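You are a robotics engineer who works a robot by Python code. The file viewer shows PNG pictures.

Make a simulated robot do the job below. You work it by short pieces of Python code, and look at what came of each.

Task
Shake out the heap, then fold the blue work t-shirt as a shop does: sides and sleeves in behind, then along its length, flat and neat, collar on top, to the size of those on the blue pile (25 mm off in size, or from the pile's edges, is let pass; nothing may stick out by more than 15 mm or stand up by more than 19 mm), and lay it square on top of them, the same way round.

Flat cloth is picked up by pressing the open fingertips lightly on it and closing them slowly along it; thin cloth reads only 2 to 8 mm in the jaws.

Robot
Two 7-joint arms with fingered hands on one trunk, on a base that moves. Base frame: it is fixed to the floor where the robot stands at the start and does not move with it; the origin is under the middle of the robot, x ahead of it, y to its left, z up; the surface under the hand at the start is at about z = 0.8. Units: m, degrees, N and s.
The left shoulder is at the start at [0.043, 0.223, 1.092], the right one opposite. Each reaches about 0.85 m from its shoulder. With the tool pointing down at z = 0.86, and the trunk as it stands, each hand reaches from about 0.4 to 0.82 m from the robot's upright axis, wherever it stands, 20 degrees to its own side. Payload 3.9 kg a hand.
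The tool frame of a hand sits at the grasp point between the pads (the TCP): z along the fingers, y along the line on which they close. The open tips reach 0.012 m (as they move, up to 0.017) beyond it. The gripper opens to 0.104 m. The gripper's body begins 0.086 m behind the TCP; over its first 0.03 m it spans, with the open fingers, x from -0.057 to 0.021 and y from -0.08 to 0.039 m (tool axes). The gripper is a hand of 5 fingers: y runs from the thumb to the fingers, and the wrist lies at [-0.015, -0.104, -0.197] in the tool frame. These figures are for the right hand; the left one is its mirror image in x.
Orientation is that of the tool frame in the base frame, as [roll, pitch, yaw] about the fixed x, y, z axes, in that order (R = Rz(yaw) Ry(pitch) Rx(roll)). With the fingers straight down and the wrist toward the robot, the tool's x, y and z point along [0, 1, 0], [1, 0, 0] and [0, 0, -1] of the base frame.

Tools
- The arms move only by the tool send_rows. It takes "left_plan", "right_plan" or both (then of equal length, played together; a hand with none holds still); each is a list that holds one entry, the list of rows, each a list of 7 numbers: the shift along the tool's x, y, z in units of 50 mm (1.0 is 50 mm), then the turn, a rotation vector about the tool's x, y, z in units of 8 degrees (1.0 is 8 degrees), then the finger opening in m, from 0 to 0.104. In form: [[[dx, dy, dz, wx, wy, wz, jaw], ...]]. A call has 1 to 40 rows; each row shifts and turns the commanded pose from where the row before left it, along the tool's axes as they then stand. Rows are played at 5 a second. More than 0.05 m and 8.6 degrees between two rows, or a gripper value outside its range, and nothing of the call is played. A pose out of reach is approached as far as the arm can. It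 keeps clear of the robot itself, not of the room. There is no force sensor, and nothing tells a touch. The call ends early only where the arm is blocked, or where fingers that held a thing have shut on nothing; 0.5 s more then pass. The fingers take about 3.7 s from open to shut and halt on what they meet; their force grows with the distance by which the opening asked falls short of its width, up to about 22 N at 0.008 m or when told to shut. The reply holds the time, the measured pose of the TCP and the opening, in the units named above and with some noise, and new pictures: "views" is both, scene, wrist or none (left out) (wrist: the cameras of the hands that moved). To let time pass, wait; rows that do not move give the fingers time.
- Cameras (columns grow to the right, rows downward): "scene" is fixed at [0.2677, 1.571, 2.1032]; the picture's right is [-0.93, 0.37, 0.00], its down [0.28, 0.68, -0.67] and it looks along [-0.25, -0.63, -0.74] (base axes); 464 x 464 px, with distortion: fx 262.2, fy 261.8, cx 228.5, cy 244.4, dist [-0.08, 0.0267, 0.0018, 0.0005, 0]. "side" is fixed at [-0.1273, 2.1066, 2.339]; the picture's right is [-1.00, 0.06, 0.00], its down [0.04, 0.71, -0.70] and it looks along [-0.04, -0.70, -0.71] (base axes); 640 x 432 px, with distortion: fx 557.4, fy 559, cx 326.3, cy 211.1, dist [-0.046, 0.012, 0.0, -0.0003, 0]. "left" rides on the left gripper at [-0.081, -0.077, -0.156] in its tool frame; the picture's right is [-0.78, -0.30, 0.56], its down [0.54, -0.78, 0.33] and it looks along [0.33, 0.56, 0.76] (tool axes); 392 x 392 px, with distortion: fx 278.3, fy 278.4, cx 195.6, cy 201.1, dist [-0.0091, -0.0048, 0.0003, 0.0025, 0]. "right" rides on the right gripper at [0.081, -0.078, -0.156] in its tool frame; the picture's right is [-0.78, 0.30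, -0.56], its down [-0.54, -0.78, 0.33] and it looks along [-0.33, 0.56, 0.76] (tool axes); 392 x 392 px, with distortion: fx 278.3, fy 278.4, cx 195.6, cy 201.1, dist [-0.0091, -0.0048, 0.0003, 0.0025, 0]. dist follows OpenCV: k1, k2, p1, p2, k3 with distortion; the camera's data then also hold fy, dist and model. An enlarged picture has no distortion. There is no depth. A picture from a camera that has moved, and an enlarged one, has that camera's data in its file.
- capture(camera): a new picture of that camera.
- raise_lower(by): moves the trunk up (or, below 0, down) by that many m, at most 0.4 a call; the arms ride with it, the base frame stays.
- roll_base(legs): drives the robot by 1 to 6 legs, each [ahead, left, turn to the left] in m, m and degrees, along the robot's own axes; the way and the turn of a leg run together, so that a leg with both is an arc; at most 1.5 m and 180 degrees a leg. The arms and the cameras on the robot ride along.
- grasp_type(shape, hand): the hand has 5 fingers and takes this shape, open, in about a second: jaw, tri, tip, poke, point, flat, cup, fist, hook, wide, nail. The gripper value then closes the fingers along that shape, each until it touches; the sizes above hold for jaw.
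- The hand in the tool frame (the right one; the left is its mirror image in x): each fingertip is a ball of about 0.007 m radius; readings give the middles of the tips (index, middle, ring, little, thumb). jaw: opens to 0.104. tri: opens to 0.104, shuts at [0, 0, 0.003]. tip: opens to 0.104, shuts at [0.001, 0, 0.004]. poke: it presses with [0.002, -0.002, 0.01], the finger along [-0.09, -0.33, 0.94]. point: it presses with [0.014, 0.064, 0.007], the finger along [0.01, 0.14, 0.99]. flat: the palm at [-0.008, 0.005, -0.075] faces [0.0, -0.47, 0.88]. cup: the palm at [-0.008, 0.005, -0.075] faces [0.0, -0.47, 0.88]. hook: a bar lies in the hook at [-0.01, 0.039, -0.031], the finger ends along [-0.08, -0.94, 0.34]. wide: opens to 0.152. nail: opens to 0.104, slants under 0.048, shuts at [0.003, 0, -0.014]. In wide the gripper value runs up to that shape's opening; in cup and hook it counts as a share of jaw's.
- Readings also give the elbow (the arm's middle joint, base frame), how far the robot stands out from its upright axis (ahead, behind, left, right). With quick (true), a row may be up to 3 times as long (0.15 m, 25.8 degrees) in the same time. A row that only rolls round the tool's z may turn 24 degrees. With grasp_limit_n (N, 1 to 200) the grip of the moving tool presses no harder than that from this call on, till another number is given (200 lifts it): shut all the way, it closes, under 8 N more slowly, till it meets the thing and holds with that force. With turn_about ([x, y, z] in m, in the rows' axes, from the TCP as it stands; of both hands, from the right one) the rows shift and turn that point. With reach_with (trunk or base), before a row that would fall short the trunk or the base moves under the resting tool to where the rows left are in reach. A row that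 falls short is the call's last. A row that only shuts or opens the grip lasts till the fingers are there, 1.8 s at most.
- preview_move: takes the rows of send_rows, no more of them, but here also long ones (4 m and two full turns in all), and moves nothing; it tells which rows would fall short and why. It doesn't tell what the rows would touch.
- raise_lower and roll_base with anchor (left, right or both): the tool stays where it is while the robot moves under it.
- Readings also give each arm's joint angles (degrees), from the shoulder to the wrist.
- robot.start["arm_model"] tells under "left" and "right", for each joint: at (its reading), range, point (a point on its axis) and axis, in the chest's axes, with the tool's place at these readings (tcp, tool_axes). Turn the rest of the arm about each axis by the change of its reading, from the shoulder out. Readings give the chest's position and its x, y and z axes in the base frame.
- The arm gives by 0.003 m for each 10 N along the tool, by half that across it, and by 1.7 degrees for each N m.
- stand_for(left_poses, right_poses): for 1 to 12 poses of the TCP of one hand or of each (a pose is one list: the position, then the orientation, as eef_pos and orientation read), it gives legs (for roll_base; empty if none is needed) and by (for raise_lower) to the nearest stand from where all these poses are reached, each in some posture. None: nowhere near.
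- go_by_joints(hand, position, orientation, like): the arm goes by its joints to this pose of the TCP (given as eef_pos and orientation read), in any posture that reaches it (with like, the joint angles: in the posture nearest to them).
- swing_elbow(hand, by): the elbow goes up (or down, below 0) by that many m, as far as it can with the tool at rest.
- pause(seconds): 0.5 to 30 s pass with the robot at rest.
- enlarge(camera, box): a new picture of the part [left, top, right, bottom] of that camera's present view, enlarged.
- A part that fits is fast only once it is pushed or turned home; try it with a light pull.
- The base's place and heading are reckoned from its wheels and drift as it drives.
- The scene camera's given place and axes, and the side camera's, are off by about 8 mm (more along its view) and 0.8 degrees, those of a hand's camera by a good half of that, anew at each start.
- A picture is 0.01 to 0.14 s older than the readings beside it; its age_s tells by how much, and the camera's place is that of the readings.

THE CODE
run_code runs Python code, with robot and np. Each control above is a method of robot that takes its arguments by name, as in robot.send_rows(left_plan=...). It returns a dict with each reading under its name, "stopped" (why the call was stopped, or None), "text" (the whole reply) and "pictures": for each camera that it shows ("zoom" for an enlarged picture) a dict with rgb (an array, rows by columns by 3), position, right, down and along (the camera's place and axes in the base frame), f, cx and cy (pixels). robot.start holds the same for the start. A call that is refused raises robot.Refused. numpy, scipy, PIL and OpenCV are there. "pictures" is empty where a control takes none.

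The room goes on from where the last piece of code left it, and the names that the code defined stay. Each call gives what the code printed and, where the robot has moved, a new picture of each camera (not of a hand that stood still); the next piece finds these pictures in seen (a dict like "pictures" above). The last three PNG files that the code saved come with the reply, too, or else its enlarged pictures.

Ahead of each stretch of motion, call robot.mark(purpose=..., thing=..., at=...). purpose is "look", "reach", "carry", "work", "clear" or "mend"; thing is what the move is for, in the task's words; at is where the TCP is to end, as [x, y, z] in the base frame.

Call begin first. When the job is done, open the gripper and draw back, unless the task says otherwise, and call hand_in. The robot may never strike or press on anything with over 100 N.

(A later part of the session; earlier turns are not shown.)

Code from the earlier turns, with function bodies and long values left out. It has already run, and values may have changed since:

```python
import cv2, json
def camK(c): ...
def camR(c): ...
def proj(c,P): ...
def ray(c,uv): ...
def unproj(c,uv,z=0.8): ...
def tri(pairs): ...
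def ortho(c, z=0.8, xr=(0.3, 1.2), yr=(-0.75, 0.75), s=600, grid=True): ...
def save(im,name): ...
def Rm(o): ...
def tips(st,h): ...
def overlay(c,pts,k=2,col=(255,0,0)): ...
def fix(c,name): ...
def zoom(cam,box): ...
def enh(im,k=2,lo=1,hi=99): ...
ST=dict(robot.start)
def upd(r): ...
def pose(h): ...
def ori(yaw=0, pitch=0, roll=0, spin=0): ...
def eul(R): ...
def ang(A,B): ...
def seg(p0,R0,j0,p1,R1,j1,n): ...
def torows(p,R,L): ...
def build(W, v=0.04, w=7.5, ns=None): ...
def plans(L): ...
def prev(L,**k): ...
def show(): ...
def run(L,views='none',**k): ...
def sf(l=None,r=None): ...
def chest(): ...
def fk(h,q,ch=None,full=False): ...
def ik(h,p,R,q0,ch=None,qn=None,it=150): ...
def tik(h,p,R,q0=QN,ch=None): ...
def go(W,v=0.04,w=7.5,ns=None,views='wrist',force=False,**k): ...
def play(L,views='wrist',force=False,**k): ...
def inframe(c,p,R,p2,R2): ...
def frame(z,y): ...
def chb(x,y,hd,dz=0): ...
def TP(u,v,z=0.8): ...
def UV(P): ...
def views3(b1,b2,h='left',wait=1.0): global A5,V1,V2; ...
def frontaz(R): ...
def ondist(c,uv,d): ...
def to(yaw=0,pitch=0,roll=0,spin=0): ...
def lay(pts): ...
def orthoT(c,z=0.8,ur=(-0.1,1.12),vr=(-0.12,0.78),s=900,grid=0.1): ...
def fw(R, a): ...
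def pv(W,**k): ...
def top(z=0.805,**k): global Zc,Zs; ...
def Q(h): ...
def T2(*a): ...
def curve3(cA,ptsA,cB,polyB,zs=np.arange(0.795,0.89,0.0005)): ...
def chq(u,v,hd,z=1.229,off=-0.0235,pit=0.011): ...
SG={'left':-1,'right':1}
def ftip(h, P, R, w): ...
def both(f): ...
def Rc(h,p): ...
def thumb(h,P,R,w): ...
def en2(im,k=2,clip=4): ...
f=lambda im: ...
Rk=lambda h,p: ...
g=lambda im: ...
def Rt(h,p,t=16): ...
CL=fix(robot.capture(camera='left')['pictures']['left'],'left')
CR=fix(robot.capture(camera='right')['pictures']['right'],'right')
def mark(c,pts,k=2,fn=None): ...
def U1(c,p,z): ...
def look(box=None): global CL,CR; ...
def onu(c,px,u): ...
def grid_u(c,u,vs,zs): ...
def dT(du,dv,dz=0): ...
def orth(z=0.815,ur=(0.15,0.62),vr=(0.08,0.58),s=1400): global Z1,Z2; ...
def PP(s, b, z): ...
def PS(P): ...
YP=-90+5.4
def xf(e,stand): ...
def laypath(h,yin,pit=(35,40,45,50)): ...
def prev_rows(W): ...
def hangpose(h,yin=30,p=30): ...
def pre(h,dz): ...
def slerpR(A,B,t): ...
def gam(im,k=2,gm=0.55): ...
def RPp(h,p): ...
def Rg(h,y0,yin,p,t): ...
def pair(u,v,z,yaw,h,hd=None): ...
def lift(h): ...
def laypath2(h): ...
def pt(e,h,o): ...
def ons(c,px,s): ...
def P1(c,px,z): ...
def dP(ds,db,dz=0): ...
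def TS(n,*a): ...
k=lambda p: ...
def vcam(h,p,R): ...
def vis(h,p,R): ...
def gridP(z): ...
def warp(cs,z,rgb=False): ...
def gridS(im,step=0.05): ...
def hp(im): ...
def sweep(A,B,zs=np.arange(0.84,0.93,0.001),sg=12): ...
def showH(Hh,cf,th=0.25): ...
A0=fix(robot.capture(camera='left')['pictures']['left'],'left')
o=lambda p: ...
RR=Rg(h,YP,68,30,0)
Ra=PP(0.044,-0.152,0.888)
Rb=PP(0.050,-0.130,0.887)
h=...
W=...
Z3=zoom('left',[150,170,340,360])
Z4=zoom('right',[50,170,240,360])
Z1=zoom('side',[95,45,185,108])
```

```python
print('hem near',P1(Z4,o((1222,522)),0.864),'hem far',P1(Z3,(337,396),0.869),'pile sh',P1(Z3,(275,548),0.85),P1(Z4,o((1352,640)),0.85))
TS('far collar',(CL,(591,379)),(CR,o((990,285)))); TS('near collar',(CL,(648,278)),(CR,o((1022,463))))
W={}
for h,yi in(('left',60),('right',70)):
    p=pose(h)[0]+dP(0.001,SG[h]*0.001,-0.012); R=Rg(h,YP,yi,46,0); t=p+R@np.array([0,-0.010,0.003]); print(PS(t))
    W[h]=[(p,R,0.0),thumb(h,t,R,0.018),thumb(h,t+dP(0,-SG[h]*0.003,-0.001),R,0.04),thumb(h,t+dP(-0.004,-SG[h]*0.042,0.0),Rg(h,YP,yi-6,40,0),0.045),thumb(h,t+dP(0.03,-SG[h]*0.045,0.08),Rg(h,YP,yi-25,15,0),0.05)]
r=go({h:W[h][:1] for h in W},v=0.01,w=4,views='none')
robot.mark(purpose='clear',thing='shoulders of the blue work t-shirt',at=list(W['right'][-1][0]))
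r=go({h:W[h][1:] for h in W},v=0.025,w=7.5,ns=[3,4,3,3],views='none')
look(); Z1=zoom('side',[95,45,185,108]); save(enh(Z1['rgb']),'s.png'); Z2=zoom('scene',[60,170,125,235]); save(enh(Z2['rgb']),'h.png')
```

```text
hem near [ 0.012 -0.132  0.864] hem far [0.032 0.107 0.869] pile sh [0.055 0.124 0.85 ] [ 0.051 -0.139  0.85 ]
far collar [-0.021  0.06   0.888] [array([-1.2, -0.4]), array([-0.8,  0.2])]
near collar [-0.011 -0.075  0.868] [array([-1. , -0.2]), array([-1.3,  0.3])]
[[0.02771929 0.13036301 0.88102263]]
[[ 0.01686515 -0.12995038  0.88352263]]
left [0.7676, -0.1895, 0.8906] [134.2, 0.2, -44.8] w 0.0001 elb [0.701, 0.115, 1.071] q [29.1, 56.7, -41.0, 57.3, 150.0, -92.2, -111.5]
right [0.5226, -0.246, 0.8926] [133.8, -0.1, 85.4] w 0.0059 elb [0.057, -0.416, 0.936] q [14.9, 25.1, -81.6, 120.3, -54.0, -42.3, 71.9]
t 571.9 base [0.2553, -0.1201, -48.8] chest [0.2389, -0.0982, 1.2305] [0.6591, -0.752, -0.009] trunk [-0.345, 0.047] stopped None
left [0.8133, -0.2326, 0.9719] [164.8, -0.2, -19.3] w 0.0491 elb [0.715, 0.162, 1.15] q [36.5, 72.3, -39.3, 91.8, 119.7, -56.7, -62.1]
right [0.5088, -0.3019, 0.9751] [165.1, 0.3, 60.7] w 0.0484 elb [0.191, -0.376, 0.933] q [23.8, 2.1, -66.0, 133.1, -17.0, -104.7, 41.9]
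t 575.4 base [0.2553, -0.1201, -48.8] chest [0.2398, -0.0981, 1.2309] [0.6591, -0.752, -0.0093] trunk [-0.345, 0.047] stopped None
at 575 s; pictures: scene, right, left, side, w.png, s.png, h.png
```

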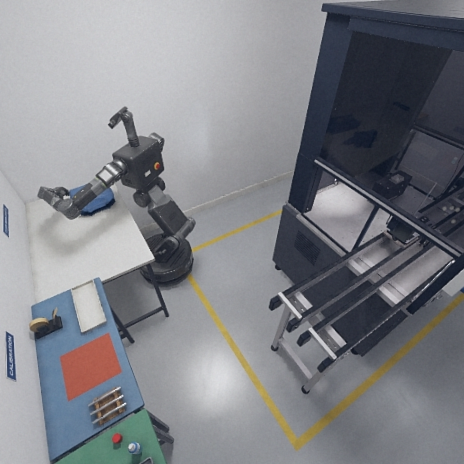

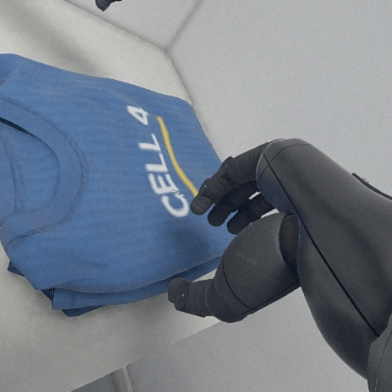

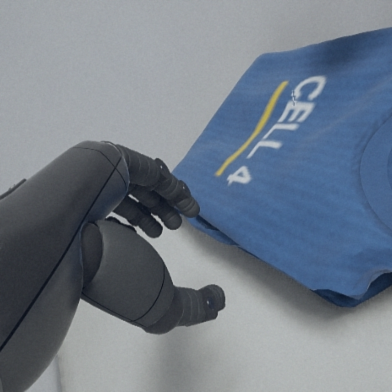

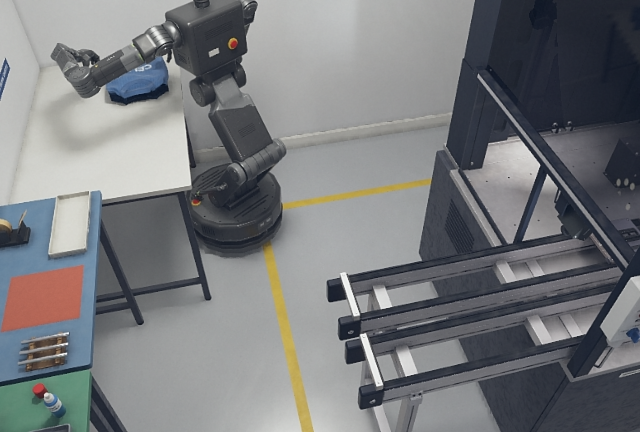

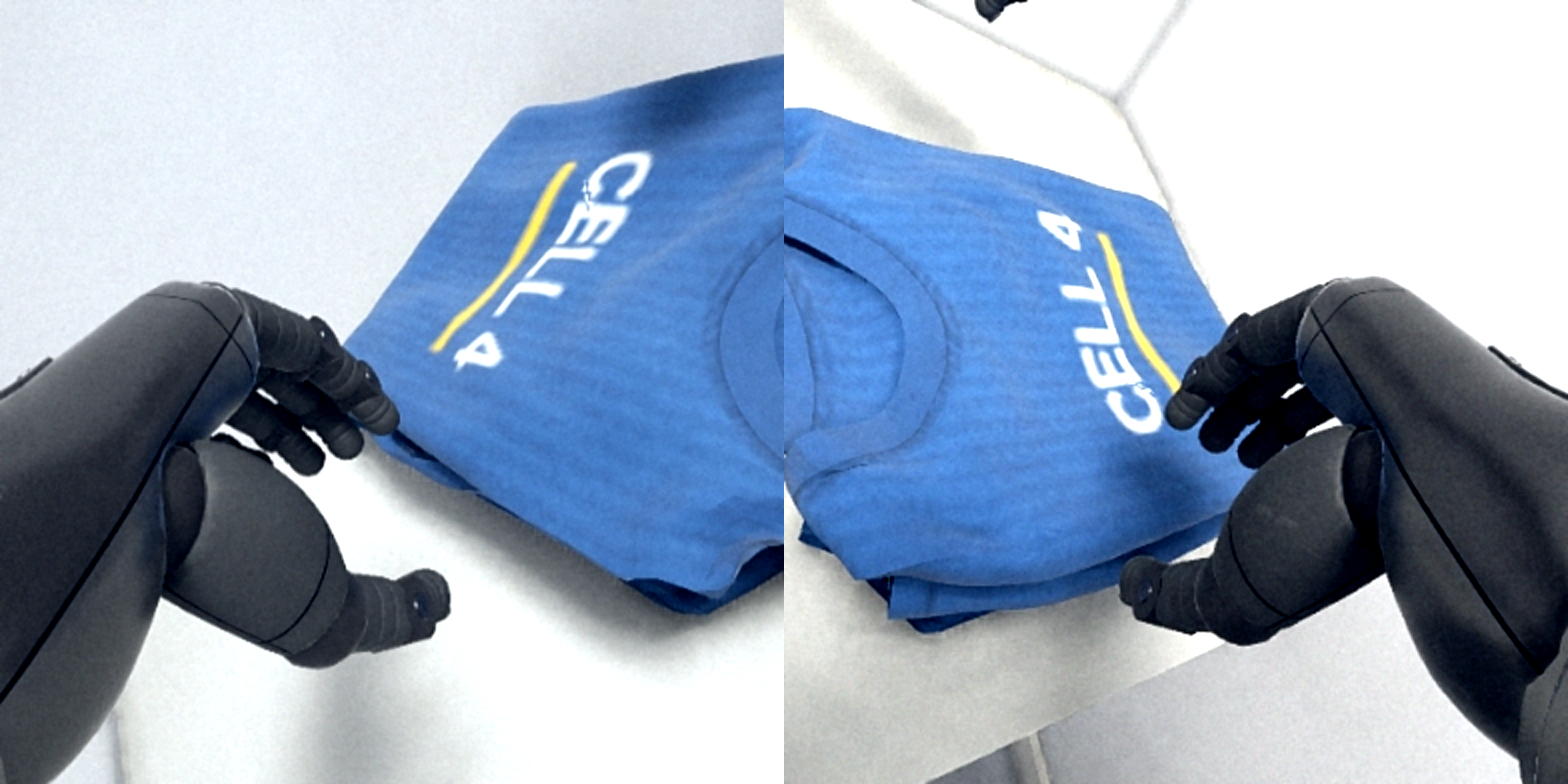

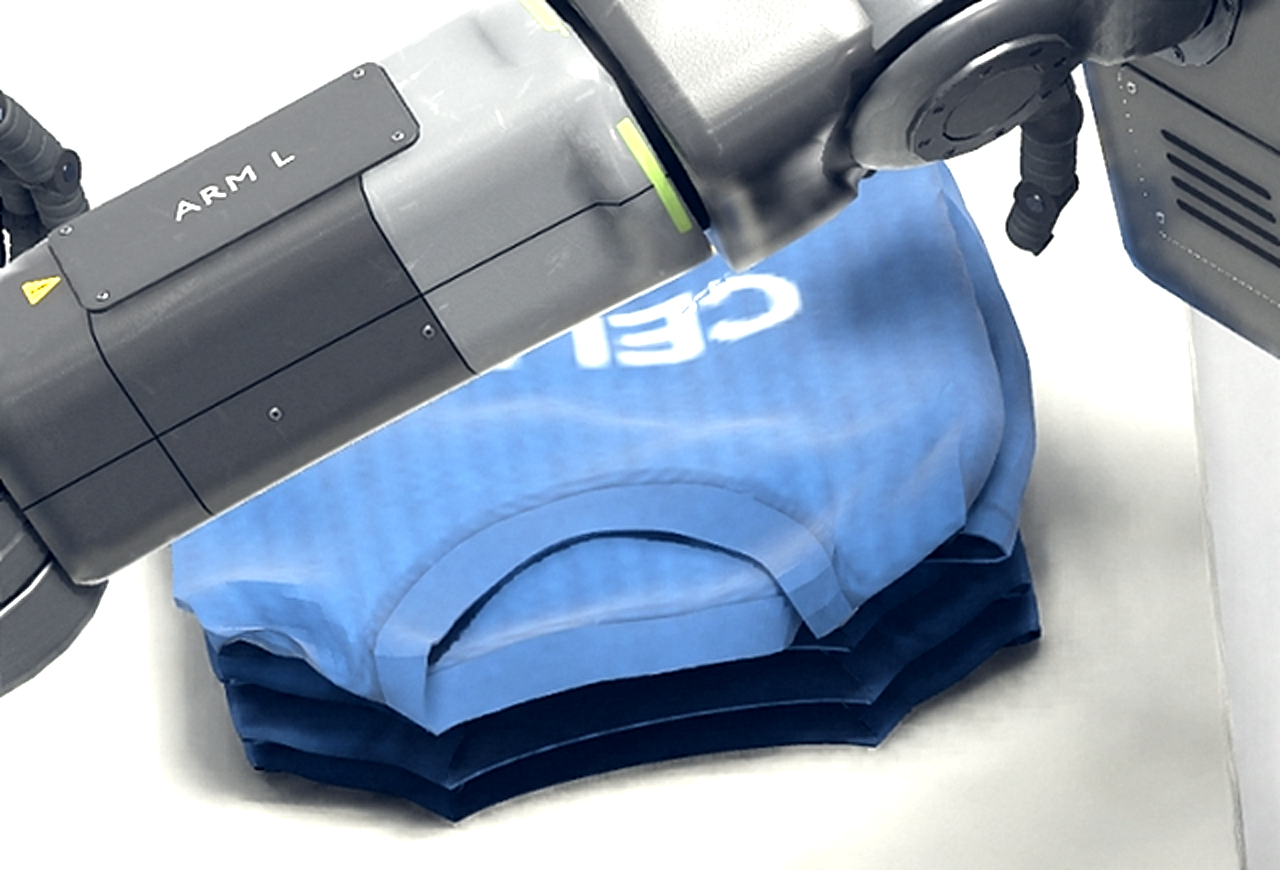

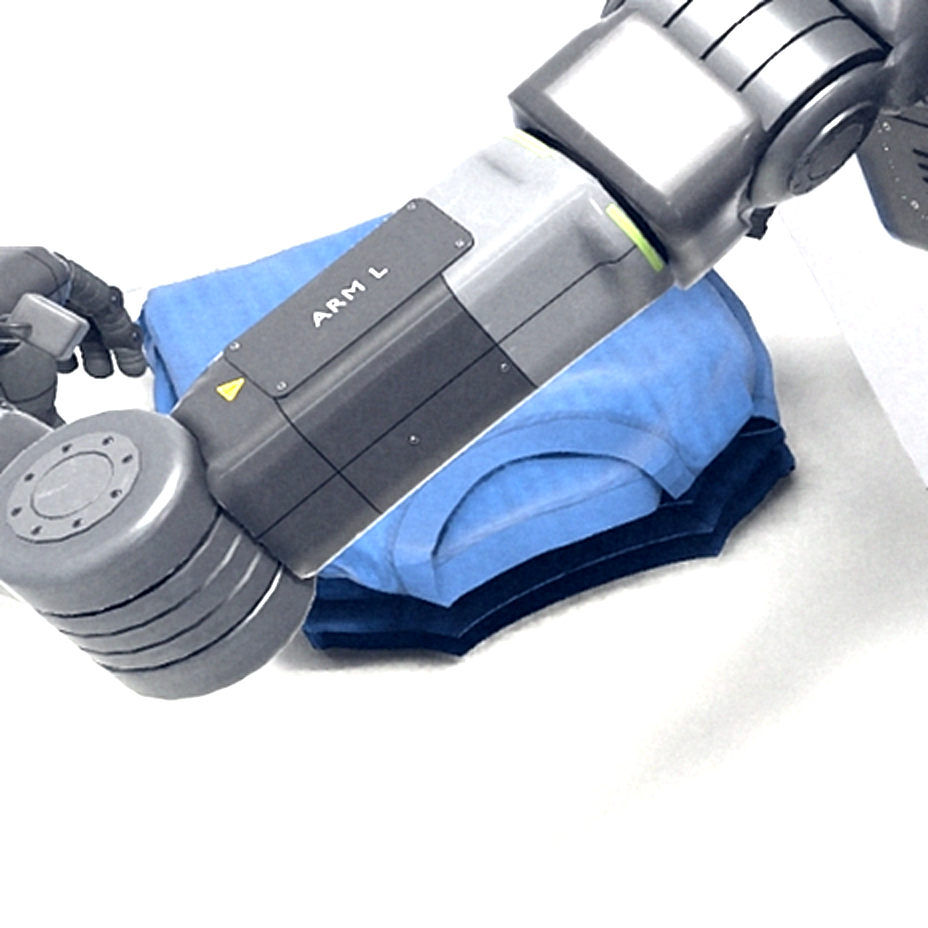

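```python
TS('yellow far',(CL,(437,350)),(CR,o((1103,235)))); TS('C top',(CL,(648,160)),(CR,o((1122,425))))
def RF(h,p): return Rg(h,YP,-15,p,7) if h=='left' else Rg(h,YP,0,p,17)
BF={'left':0.08,'right':-0.105}
W=both(lambda h:[ftip(h,PP(0.30,BF[h],0.98),RF(h,5),0.045),ftip(h,PP(0.35,BF[h],0.92),RF(h,-12),0.045),ftip(h,PP(0.345,BF[h],0.864),RF(h,-12),0.035),ftip(h,PP(0.37,BF[h],0.87),RF(h,-12),0.006)])
pv(W)
for h in W:
    q=np.array(ST[h+'_joint angles'])
    for e in W[h]: q=tik(h,e[0],e[1],q)
    print(UV(pt(e,h,[-0.015,-0.104,-0.197])).round(3),UV(pt(e,h,[0.081,-0.078,-0.156])).round(3),UV(pt(W[h][1],h,[-0.02,0.06,-0.06])).round(3))
```

```text
yellow far [0.212 0.064 0.896] [array([-0.4, -0.3]), array([-0.4,  0.2])]
C top [ 0.147 -0.086  0.894] [array([0.4, 0.2]), array([ 0.4, -0.2])]
['every row is in reach']
left [ 0.78 -0.44  0.98] [ 51.  36. -42.  93.  45. -70.  28.] err 0.0 0.0 elb [ 0.71 -0.03  1.07]
left [ 0.79 -0.49  0.93] [ 63.  19. -46.  58.  49. -75.  16.] err 0.0 0.0 elb [ 0.69 -0.13  1.1 ]
left [ 0.79 -0.49  0.87] [ 59.  18. -46.  52.  48. -68.  13.] err 0.0 0.0 elb [ 0.68 -0.13  1.08]
left [ 0.81 -0.52  0.88] [ 67.   8. -46.  30.  49. -63.   5.] err 0.0 0.0 elb [ 0.66 -0.19  1.11]
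[[0.931 0.315 1.088]] [[0.984 0.228 1.054]] [[1.021 0.341 0.974]]
right [ 0.61 -0.48  0.98] [  35.   -8.  -39.  101.  -16. -100.   64.] err 0.0 0.0 elb [ 0.27 -0.39  0.97]
right [ 0.62 -0.53  0.93] [ 40.  -8. -26.  83.  -1. -95.  60.] err 0.0 0.0 elb [ 0.28 -0.4   0.99]
right [ 0.62 -0.53  0.87] [ 36.  -7. -27.  78.  -2. -86.  61.] err 0.0 0.0 elb [ 0.27 -0.39  0.98]
right [ 0.63 -0.57  0.88] [ 41.  -6. -24.  70.   0. -82.  59.] err 0.0 0.0 elb [ 0.28 -0.41  1.  ]
[[0.962 0.043 1.079]] [[0.975 0.149 1.062]] [[1.052 0.087 0.969]]
at 575 s; pictures: scene, side
```

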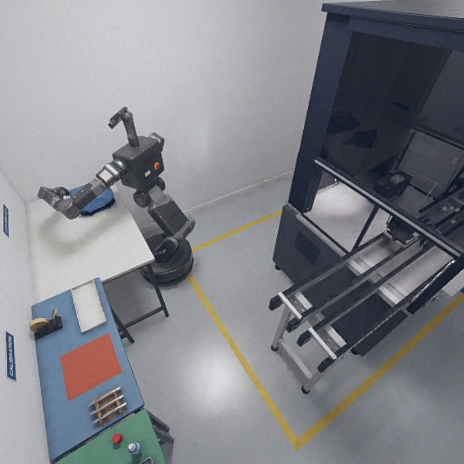

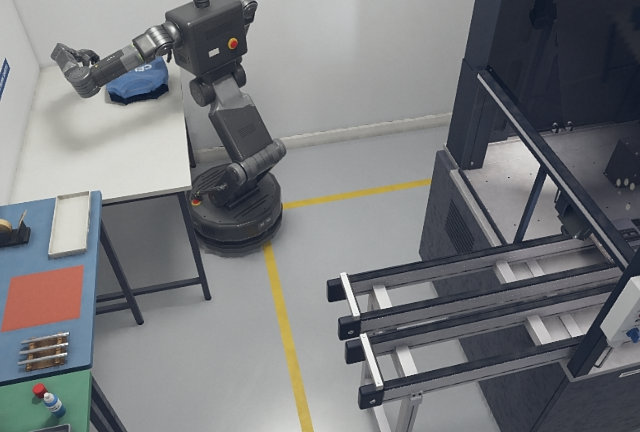

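```python
print('wall',UV(unproj(A0,np.array([(640,250),(780,350),(382,66)])/2,0.8)).round(3))
W={h:W[h][:2] for h in W}
robot.mark(purpose='mend',thing='foot of the blue work t-shirt',at=list(W['right'][1][0]))
r=go(W,v=0.035,w=7.5,views='none')
look(); Z1=zoom('side',[95,35,185,108]); save(enh(Z1['rgb']),'s.png')
for h in W: print(PS(tips(ST,h)).round(3))
print(PS(CL['position']),PS(CR['position']))
```

```text
wall [[1.117 0.276 0.8  ]
 [1.114 0.165 0.8  ]
 [1.129 0.691 0.8  ]]
left [0.7917, -0.4864, 0.9312] [-167.7, 7.1, 32.2] w 0.0455 elb [0.71, -0.121, 1.125] q [68.5, 24.1, -61.0, 59.3, 60.6, -69.9, 21.5]
right [0.6242, -0.5319, 0.9308] [-167.7, -16.8, 12.0] w 0.0461 elb [0.2569, -0.465, 1.015] q [46.8, 2.9, -41.2, 83.8, 14.2, -93.5, 74.1]
t 578.9 base [0.2553, -0.1201, -48.8] chest [0.2401, -0.1011, 1.23] [0.6591, -0.752, -0.0115] trunk [-0.345, 0.047] stopped None
[[0.351 0.071 0.922]
 [0.346 0.088 0.92 ]
 [0.344 0.104 0.921]
 [0.342 0.122 0.931]
 [0.292 0.061 0.935]]
[[ 0.35  -0.097  0.923]
 [ 0.35  -0.113  0.917]
 [ 0.349 -0.132  0.916]
 [ 0.352 -0.148  0.924]
 [ 0.29  -0.103  0.935]]
[[ 2.98442011e-01 -7.74178189e-05  1.10790000e+00]] [[ 0.28062402 -0.07273104  1.1159    ]]
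at 579 s; pictures: scene, right, left, side, w.png, s.png
```

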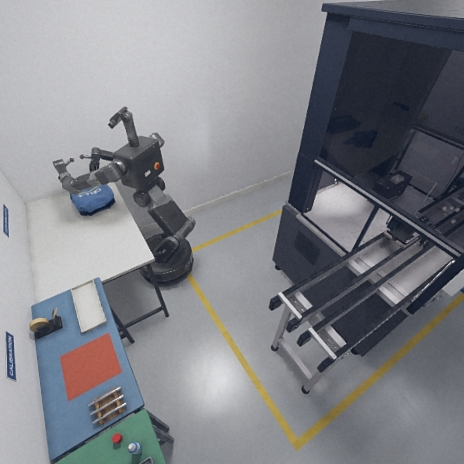

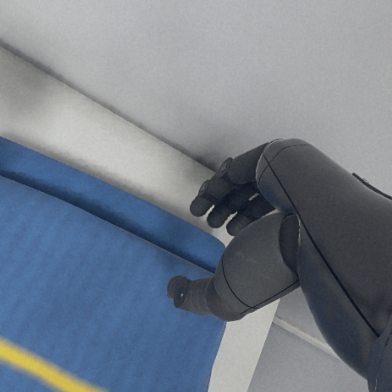

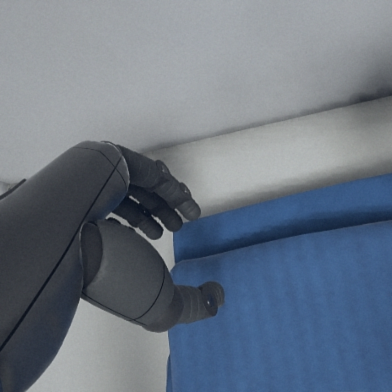

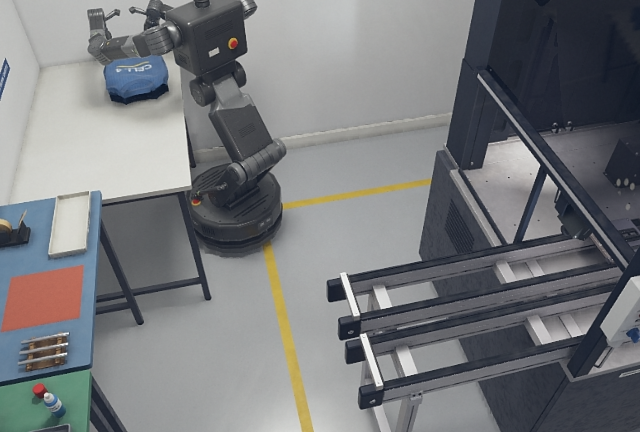

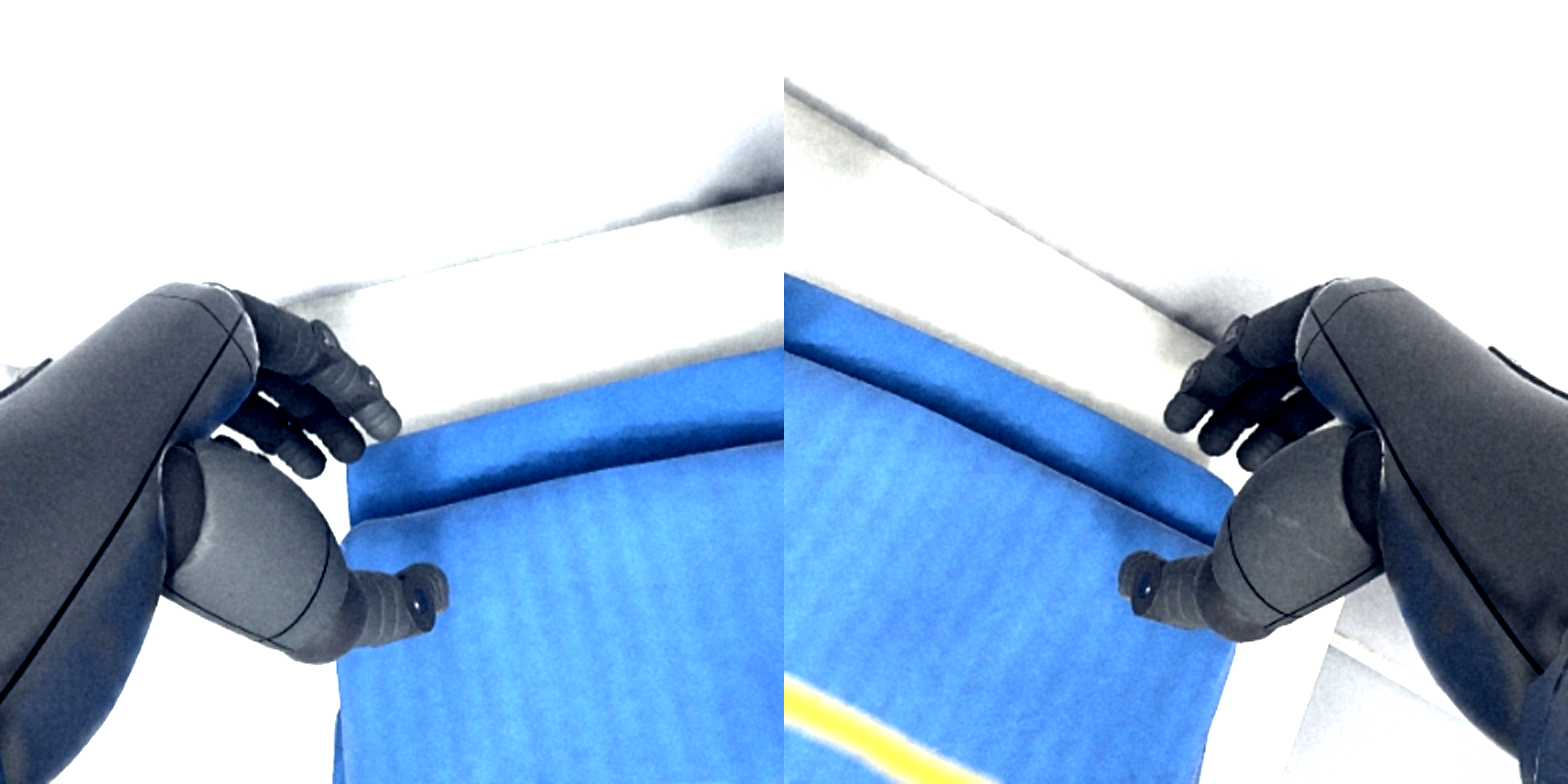

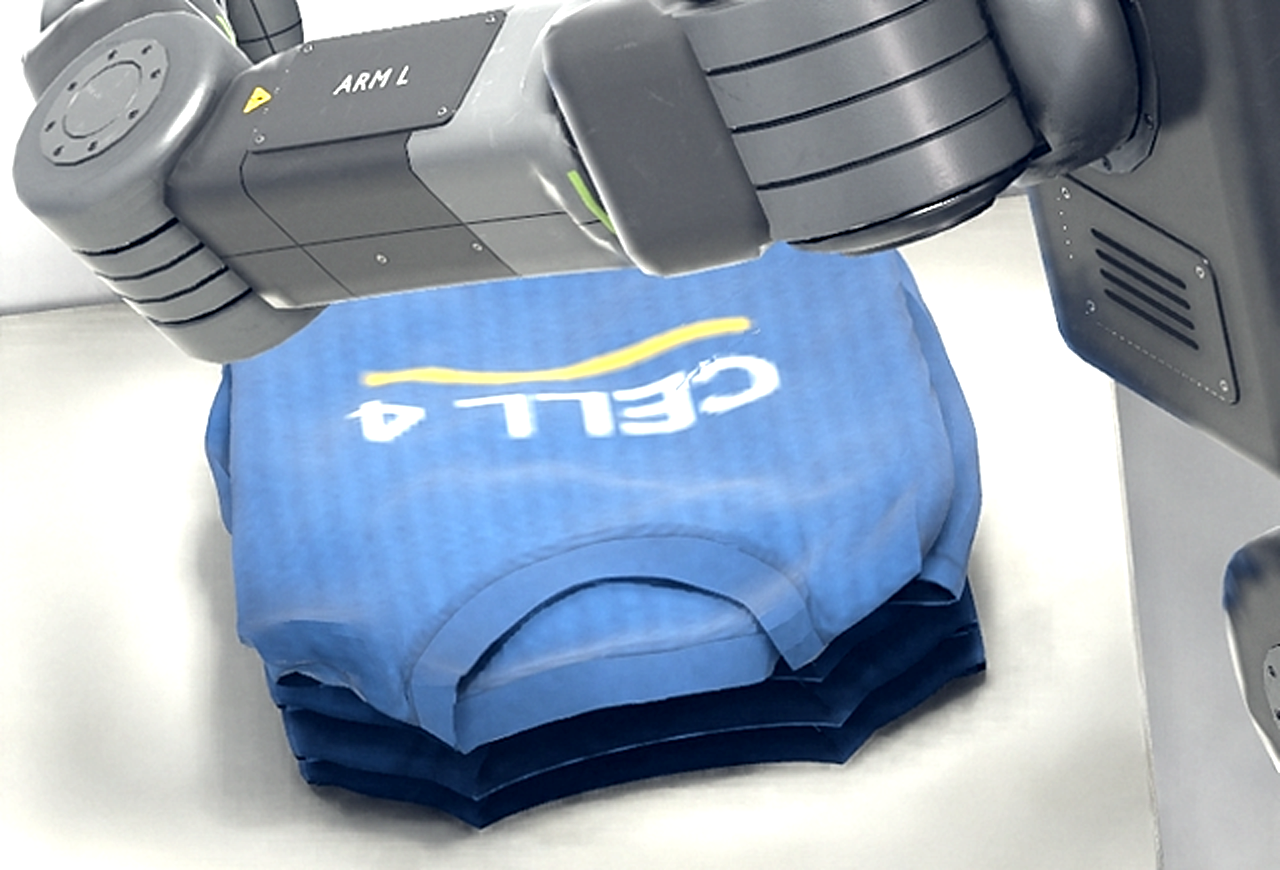

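```python
print('my foot',[P1(CL,p,0.88).tolist() for p in[(355,525),(480,497),(620,466),(775,442)]],[P1(CR,o(p),0.88).tolist() for p in[(790,353),(930,408),(1080,483),(1210,550)]])
print('pile foot',[P1(CL,p,0.85).tolist() for p in[(410,434),(775,351)]],[P1(CR,o(p),0.85).tolist() for p in[(790,277),(1228,487)]])
print('edges',P1(CL,(338,680),0.885),P1(CL,(342,780),0.885),P1(CL,(334,770),0.865),P1(CL,(349,490),0.85),P1(CR,o((1232,650)),0.885),P1(CR,o((1200,780)),0.885))
def sweep(A,B,zs=np.arange(0.84,0.93,0.001),sg=12):
    C=[]
    for z in zs:
        a,oa=warp(A,z); b,ob=warp(B,z); bl=lambda x:(x[...,2]>1.35*x[...,0]+4)|(x[...,0]>1.4*x[...,2])
        m=cv2.erode((oa&ob&bl(a)&bl(b)).astype(np.uint8),np.ones((9,9),np.uint8)).astype(np.float32)
        C.append(cv2.GaussianBlur(hp(a)*hp(b)*m,(0,0),sg))
    C=np.array(C); return zs[C.argmax(0)],C.max(0)
LZ=[zoom('left',[165,165,392,392])]; RZ=[zoom('right',[0,130,262,392])]
Hh,cf=sweep(LZ,RZ,sg=12); a,_=warp(LZ,0.885); save(np.hstack([showH(Hh,cf,0.2),gridS(enh(a.astype(np.uint8),1))]),'g.png')
```

```text
my foot [[0.324, 0.108, 0.88], [0.325, 0.05, 0.88], [0.326, -0.005, 0.88], [0.323, -0.056, 0.88]] [[0.326, 0.056, 0.88], [0.329, -0.003, 0.88], [0.325, -0.073, 0.88], [0.321, -0.135, 0.88]]
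pile foot [[0.366, 0.085, 0.85], [0.362, -0.075, 0.85]] [[0.365, 0.093, 0.85], [0.358, -0.141, 0.85]]
edges [0.263 0.123 0.885] [0.227 0.126 0.885] [0.224 0.141 0.865] [0.345 0.123 0.85 ] [ 0.287 -0.155  0.885] [ 0.24  -0.158  0.885]
at 579 s; pictures: g.png
```

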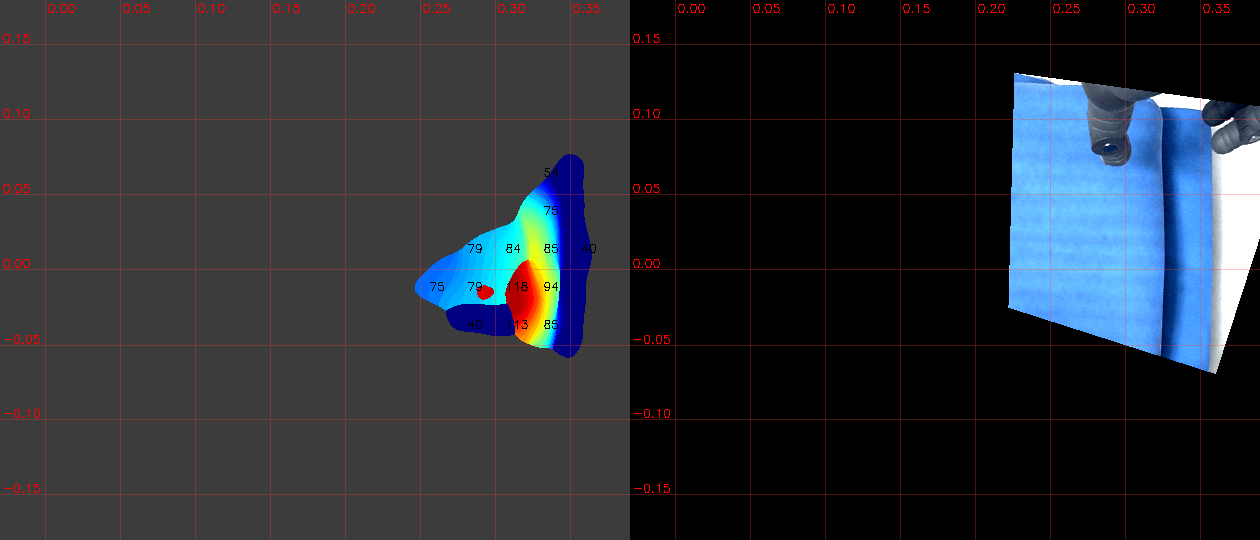

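```python
BF={'left':0.076,'right':-0.10}; ZF={'left':0.8655,'right':0.8675}
W=both(lambda h:[ftip(h,PP(0.349,BF[h],0.885),RF(h,-12),0.036),ftip(h,PP(0.348,BF[h],ZF[h]),RF(h,-8),0.036)])
for h in W: e=W[h][-1]; print(PS(e[0]+e[1]@np.array([0,-0.026,0.003])).round(4),PS(e[0]).round(4))
r=go(W,v=0.015,ns=[3,3],views='none')
look()
for h in W: print(PS(tips(ST,h)).round(3),PS(pose(h)[0]).round(4))
```

```text
[[0.2993 0.0606 0.8744]] [[0.3245 0.0677 0.8737]]
[[ 0.297  -0.0981  0.8767]] [[ 0.3232 -0.0989  0.876 ]]
left [0.7903, -0.4897, 0.875] [-171.8, 6.7, 31.2] w 0.0358 elb [0.701, -0.112, 1.094] q [62.5, 24.0, -61.5, 59.1, 56.2, -60.4, 21.4]
right [0.6287, -0.5321, 0.8773] [-171.5, -16.6, 13.2] w 0.0349 elb [0.246, -0.451, 0.996] q [42.5, 2.9, -44.6, 80.2, 8.4, -84.9, 75.6]
t 580.6 base [0.2553, -0.1201, -48.8] chest [0.2396, -0.1006, 1.2301] [0.6591, -0.752, -0.0109] trunk [-0.345, 0.047] stopped None
[[0.35  0.068 0.868]
 [0.346 0.084 0.866]
 [0.343 0.1   0.868]
 [0.341 0.117 0.878]
 [0.3   0.06  0.875]] [[0.325  0.0675 0.875 ]]
[[ 0.346 -0.093  0.871]
 [ 0.346 -0.109  0.867]
 [ 0.346 -0.125  0.866]
 [ 0.35  -0.144  0.873]
 [ 0.296 -0.099  0.878]] [[ 0.3226 -0.0994  0.8773]]
at 581 s; pictures: scene, right, left, side, w.png
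```

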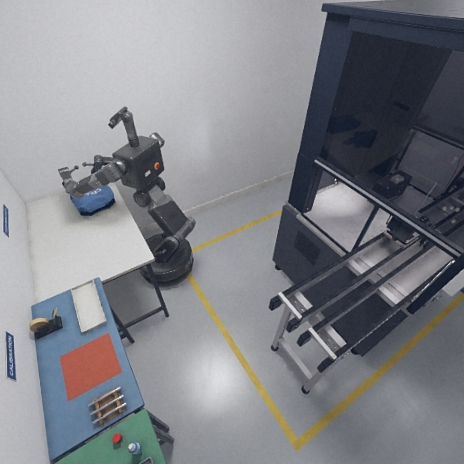

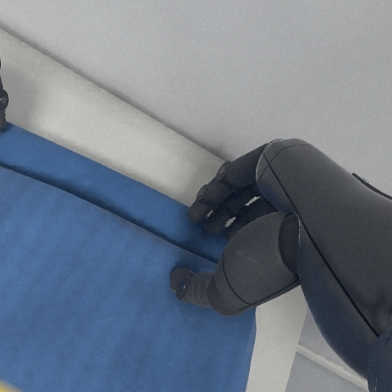

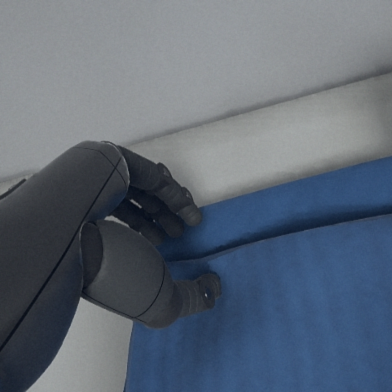

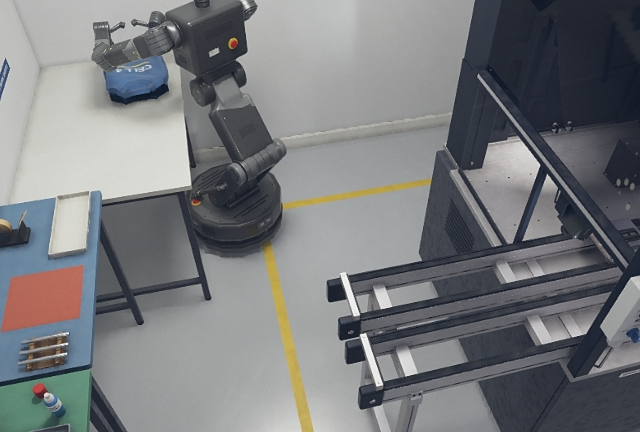

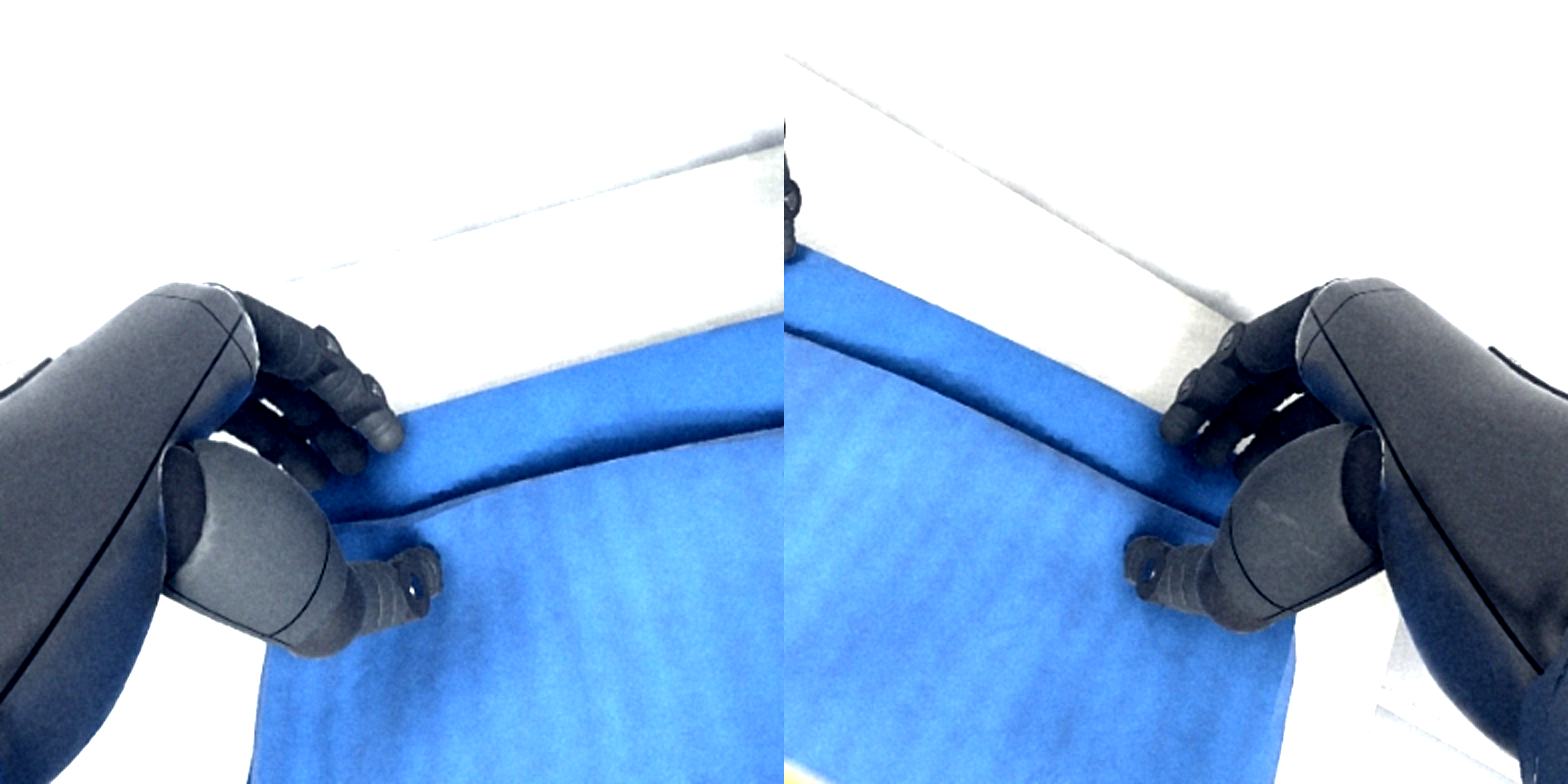

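```python
TT={'left':PP(0.289,0.058,0.872),'right':PP(0.287,-0.098,0.8738)}
W=both(lambda h:[thumb(h,TT[h]+dP(0.006,0,0.010),RF(h,-12),0.044),thumb(h,TT[h],RF(h,-6.5),0.044),thumb(h,TT[h],RF(h,-10.5),0.021),thumb(h,TT[h]+[0,0,0.0005],RF(h,-16),0.008),(None,None,0.0)])
r=go(W,v=0.015,ns=[2,2,5,4,2],views='none')
look()
for h in W: print(PS(tips(ST,h)).round(3),PS(pose(h)[0]).round(4))
Z1=zoom('side',[95,45,185,108]); save(enh(Z1['rgb']),'s.png')
```

```text
left [0.7772, -0.4684, 0.873] [-164.3, 6.8, 32.7] w 0.0069 elb [0.701, -0.114, 1.098] q [63.2, 23.8, -61.4, 58.8, 59.0, -68.0, 21.6]
right [0.6224, -0.5088, 0.8728] [-163.2, -16.2, 10.6] w 0.0035 elb [0.25, -0.444, 0.993] q [41.7, 1.3, -41.5, 79.8, 13.4, -88.9, 74.7]
t 585.5 base [0.2553, -0.12, -48.8] chest [0.2394, -0.1009, 1.23] [0.6591, -0.7519, -0.0111] trunk [-0.345, 0.047] stopped None
[[0.314 0.058 0.867]
 [0.307 0.072 0.864]
 [0.3   0.089 0.867]
 [0.299 0.105 0.878]
 [0.298 0.058 0.875]] [[0.301  0.0606 0.873 ]]
[[ 0.306 -0.094  0.868]
 [ 0.301 -0.11   0.867]
 [ 0.3   -0.125  0.864]
 [ 0.302 -0.144  0.871]
 [ 0.301 -0.099  0.874]] [[ 0.2985 -0.0993  0.8728]]
at 586 s; pictures: scene, right, left, side, w.png, s.png
```

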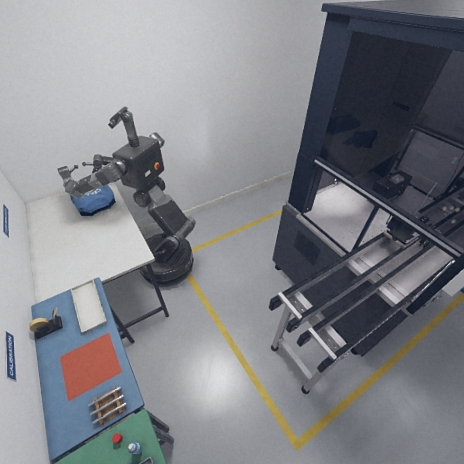

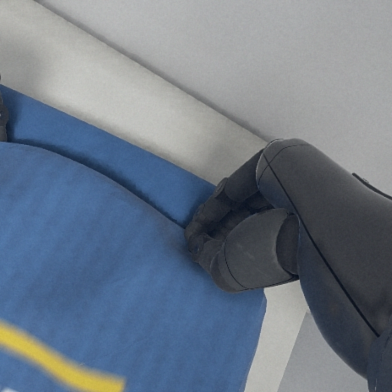

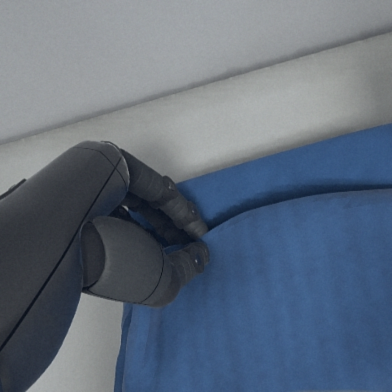

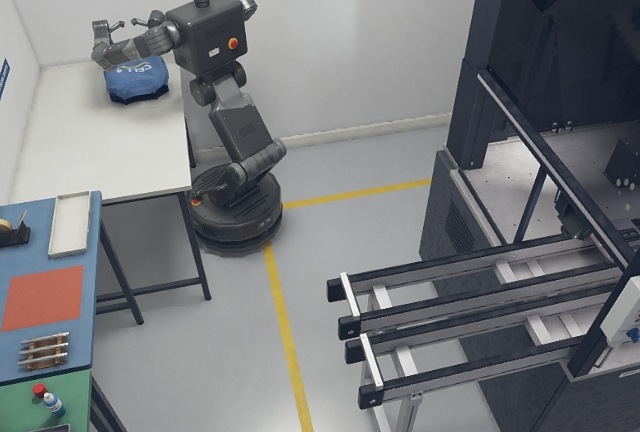

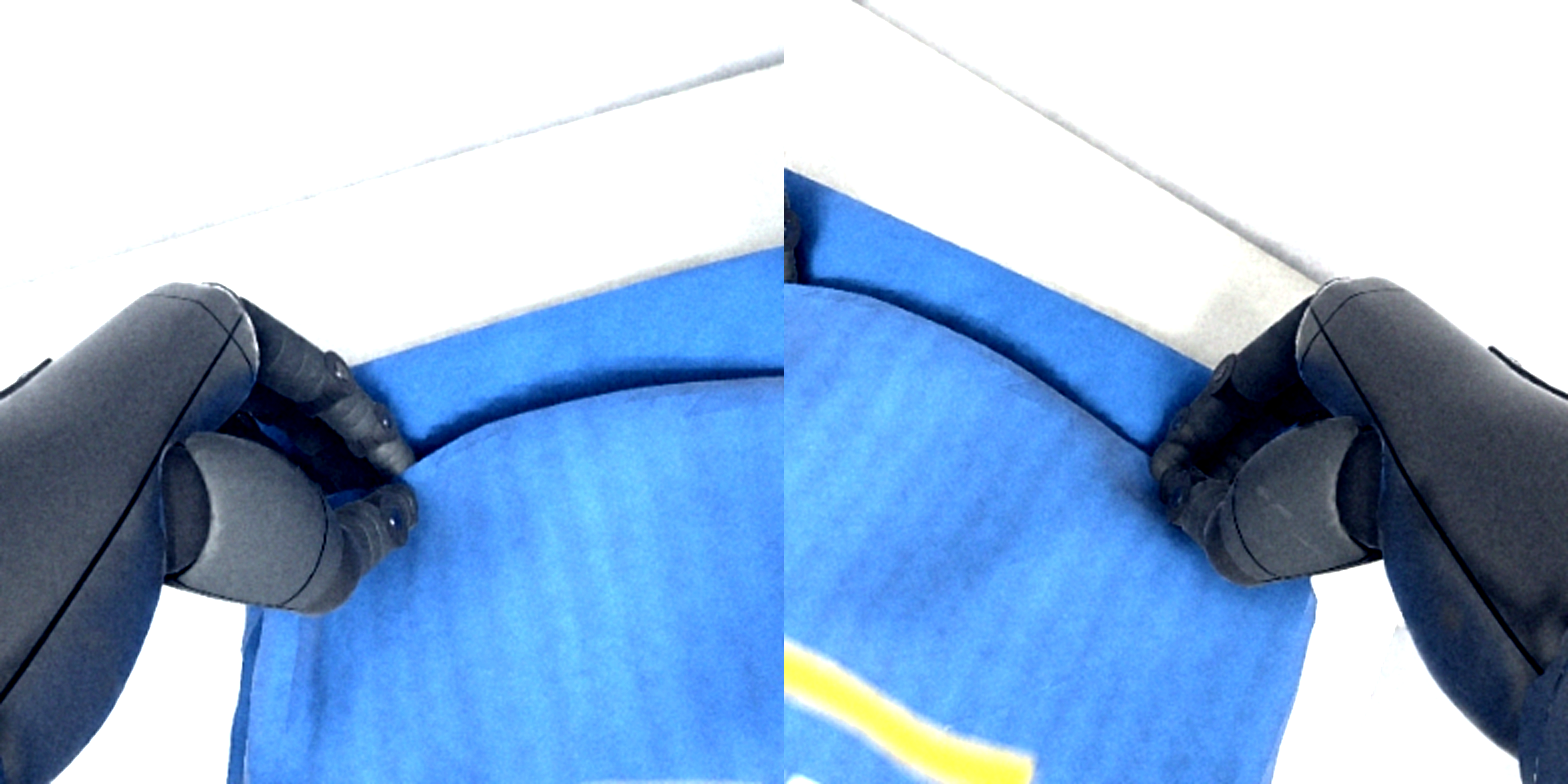

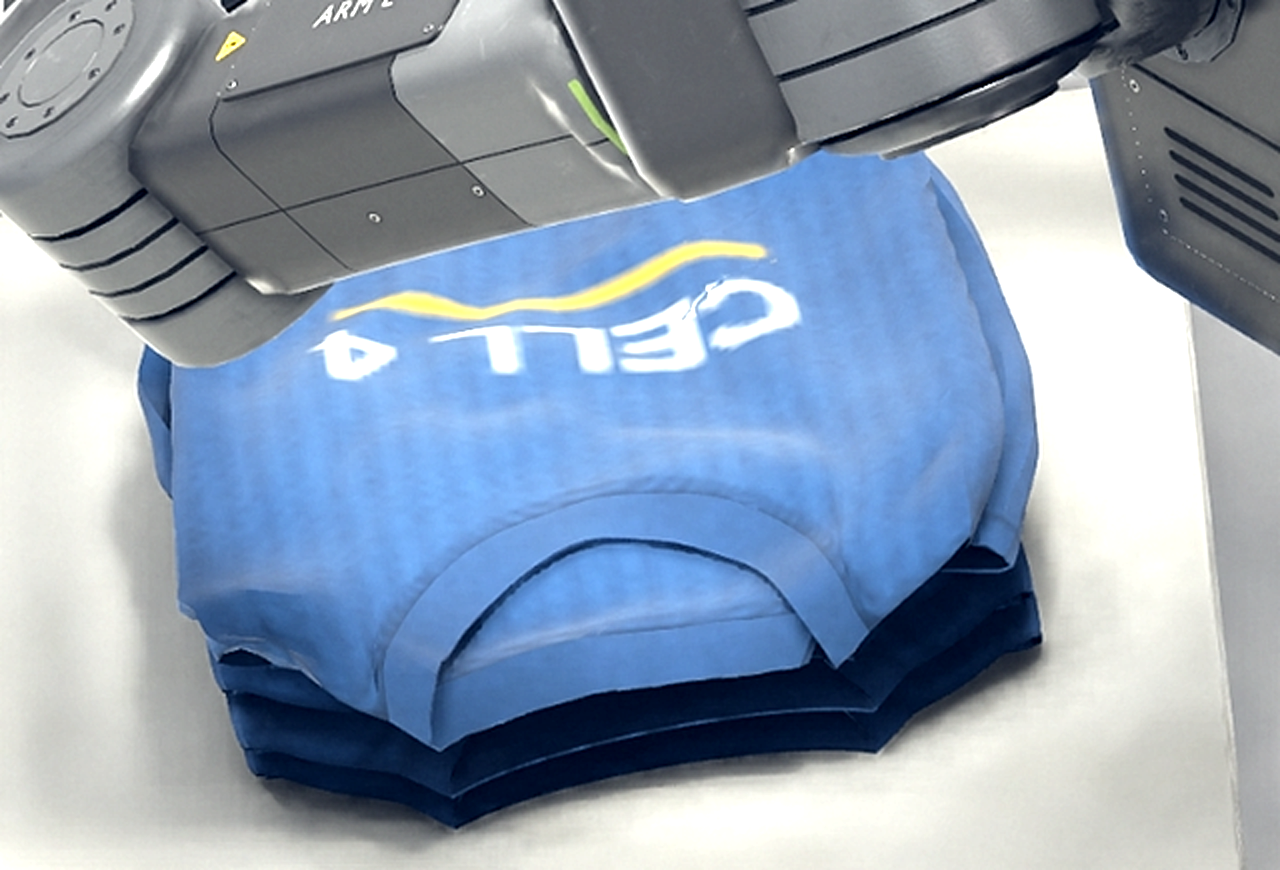

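```python
TT={'left':PP(0.279,0.055,0.8655),'right':PP(0.277,-0.098,0.8665)}
W=both(lambda h:[(pose(h)[0]+dP(0.012,0,0.008),RF(h,-20),0.03),thumb(h,TT[h]+dP(0.004,0,0.035),RF(h,-20),0.048),thumb(h,TT[h]+[0,0,0.008],RF(h,-8),0.048),thumb(h,TT[h],RF(h,-3),0.048)])
for h in W: e=W[h][-1]; print(PS(e[0]+e[1]@np.array([-0.0025*SG[h],0.031,0.0045])).round(4),PS(e[0]).round(4))
r=go(W,v=0.015,ns=[4,4,3,2],views='none')
look()
for h in W: print(PS(tips(ST,h)).round(3),PS(pose(h)[0]).round(4))
```

```text
[[0.3383 0.0733 0.8604]] [[0.3092 0.0635 0.8668]]
[[ 0.3391 -0.1     0.861 ]] [[ 0.3084 -0.0989  0.8677]]
left [0.7824, -0.4739, 0.8719] [-176.6, 7.2, 31.1] w 0.0494 elb [0.709, -0.078, 1.083] q [58.5, 29.4, -61.8, 69.3, 52.2, -56.5, 27.6]
right [0.6254, -0.5177, 0.8731] [-177.2, -17.5, 14.9] w 0.0482 elb [0.235, -0.444, 0.985] q [39.6, 3.5, -48.0, 84.3, 2.3, -83.6, 79.1]
t 589.1 base [0.2553, -0.12, -48.8] chest [0.2375, -0.0987, 1.2307] [0.6591, -0.752, -0.0084] trunk [-0.345, 0.047] stopped None
[[0.339 0.066 0.866]
 [0.334 0.081 0.865]
 [0.33  0.1   0.866]
 [0.329 0.114 0.877]
 [0.276 0.056 0.871]] [[0.3077 0.0642 0.8719]]
[[ 0.339 -0.092  0.87 ]
 [ 0.338 -0.108  0.865]
 [ 0.337 -0.124  0.864]
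 [ 0.342 -0.142  0.87 ]
 [ 0.276 -0.098  0.872]] [[ 0.3078 -0.0988  0.8731]]
at 589 s; pictures: scene, right, left, side, w.png
```

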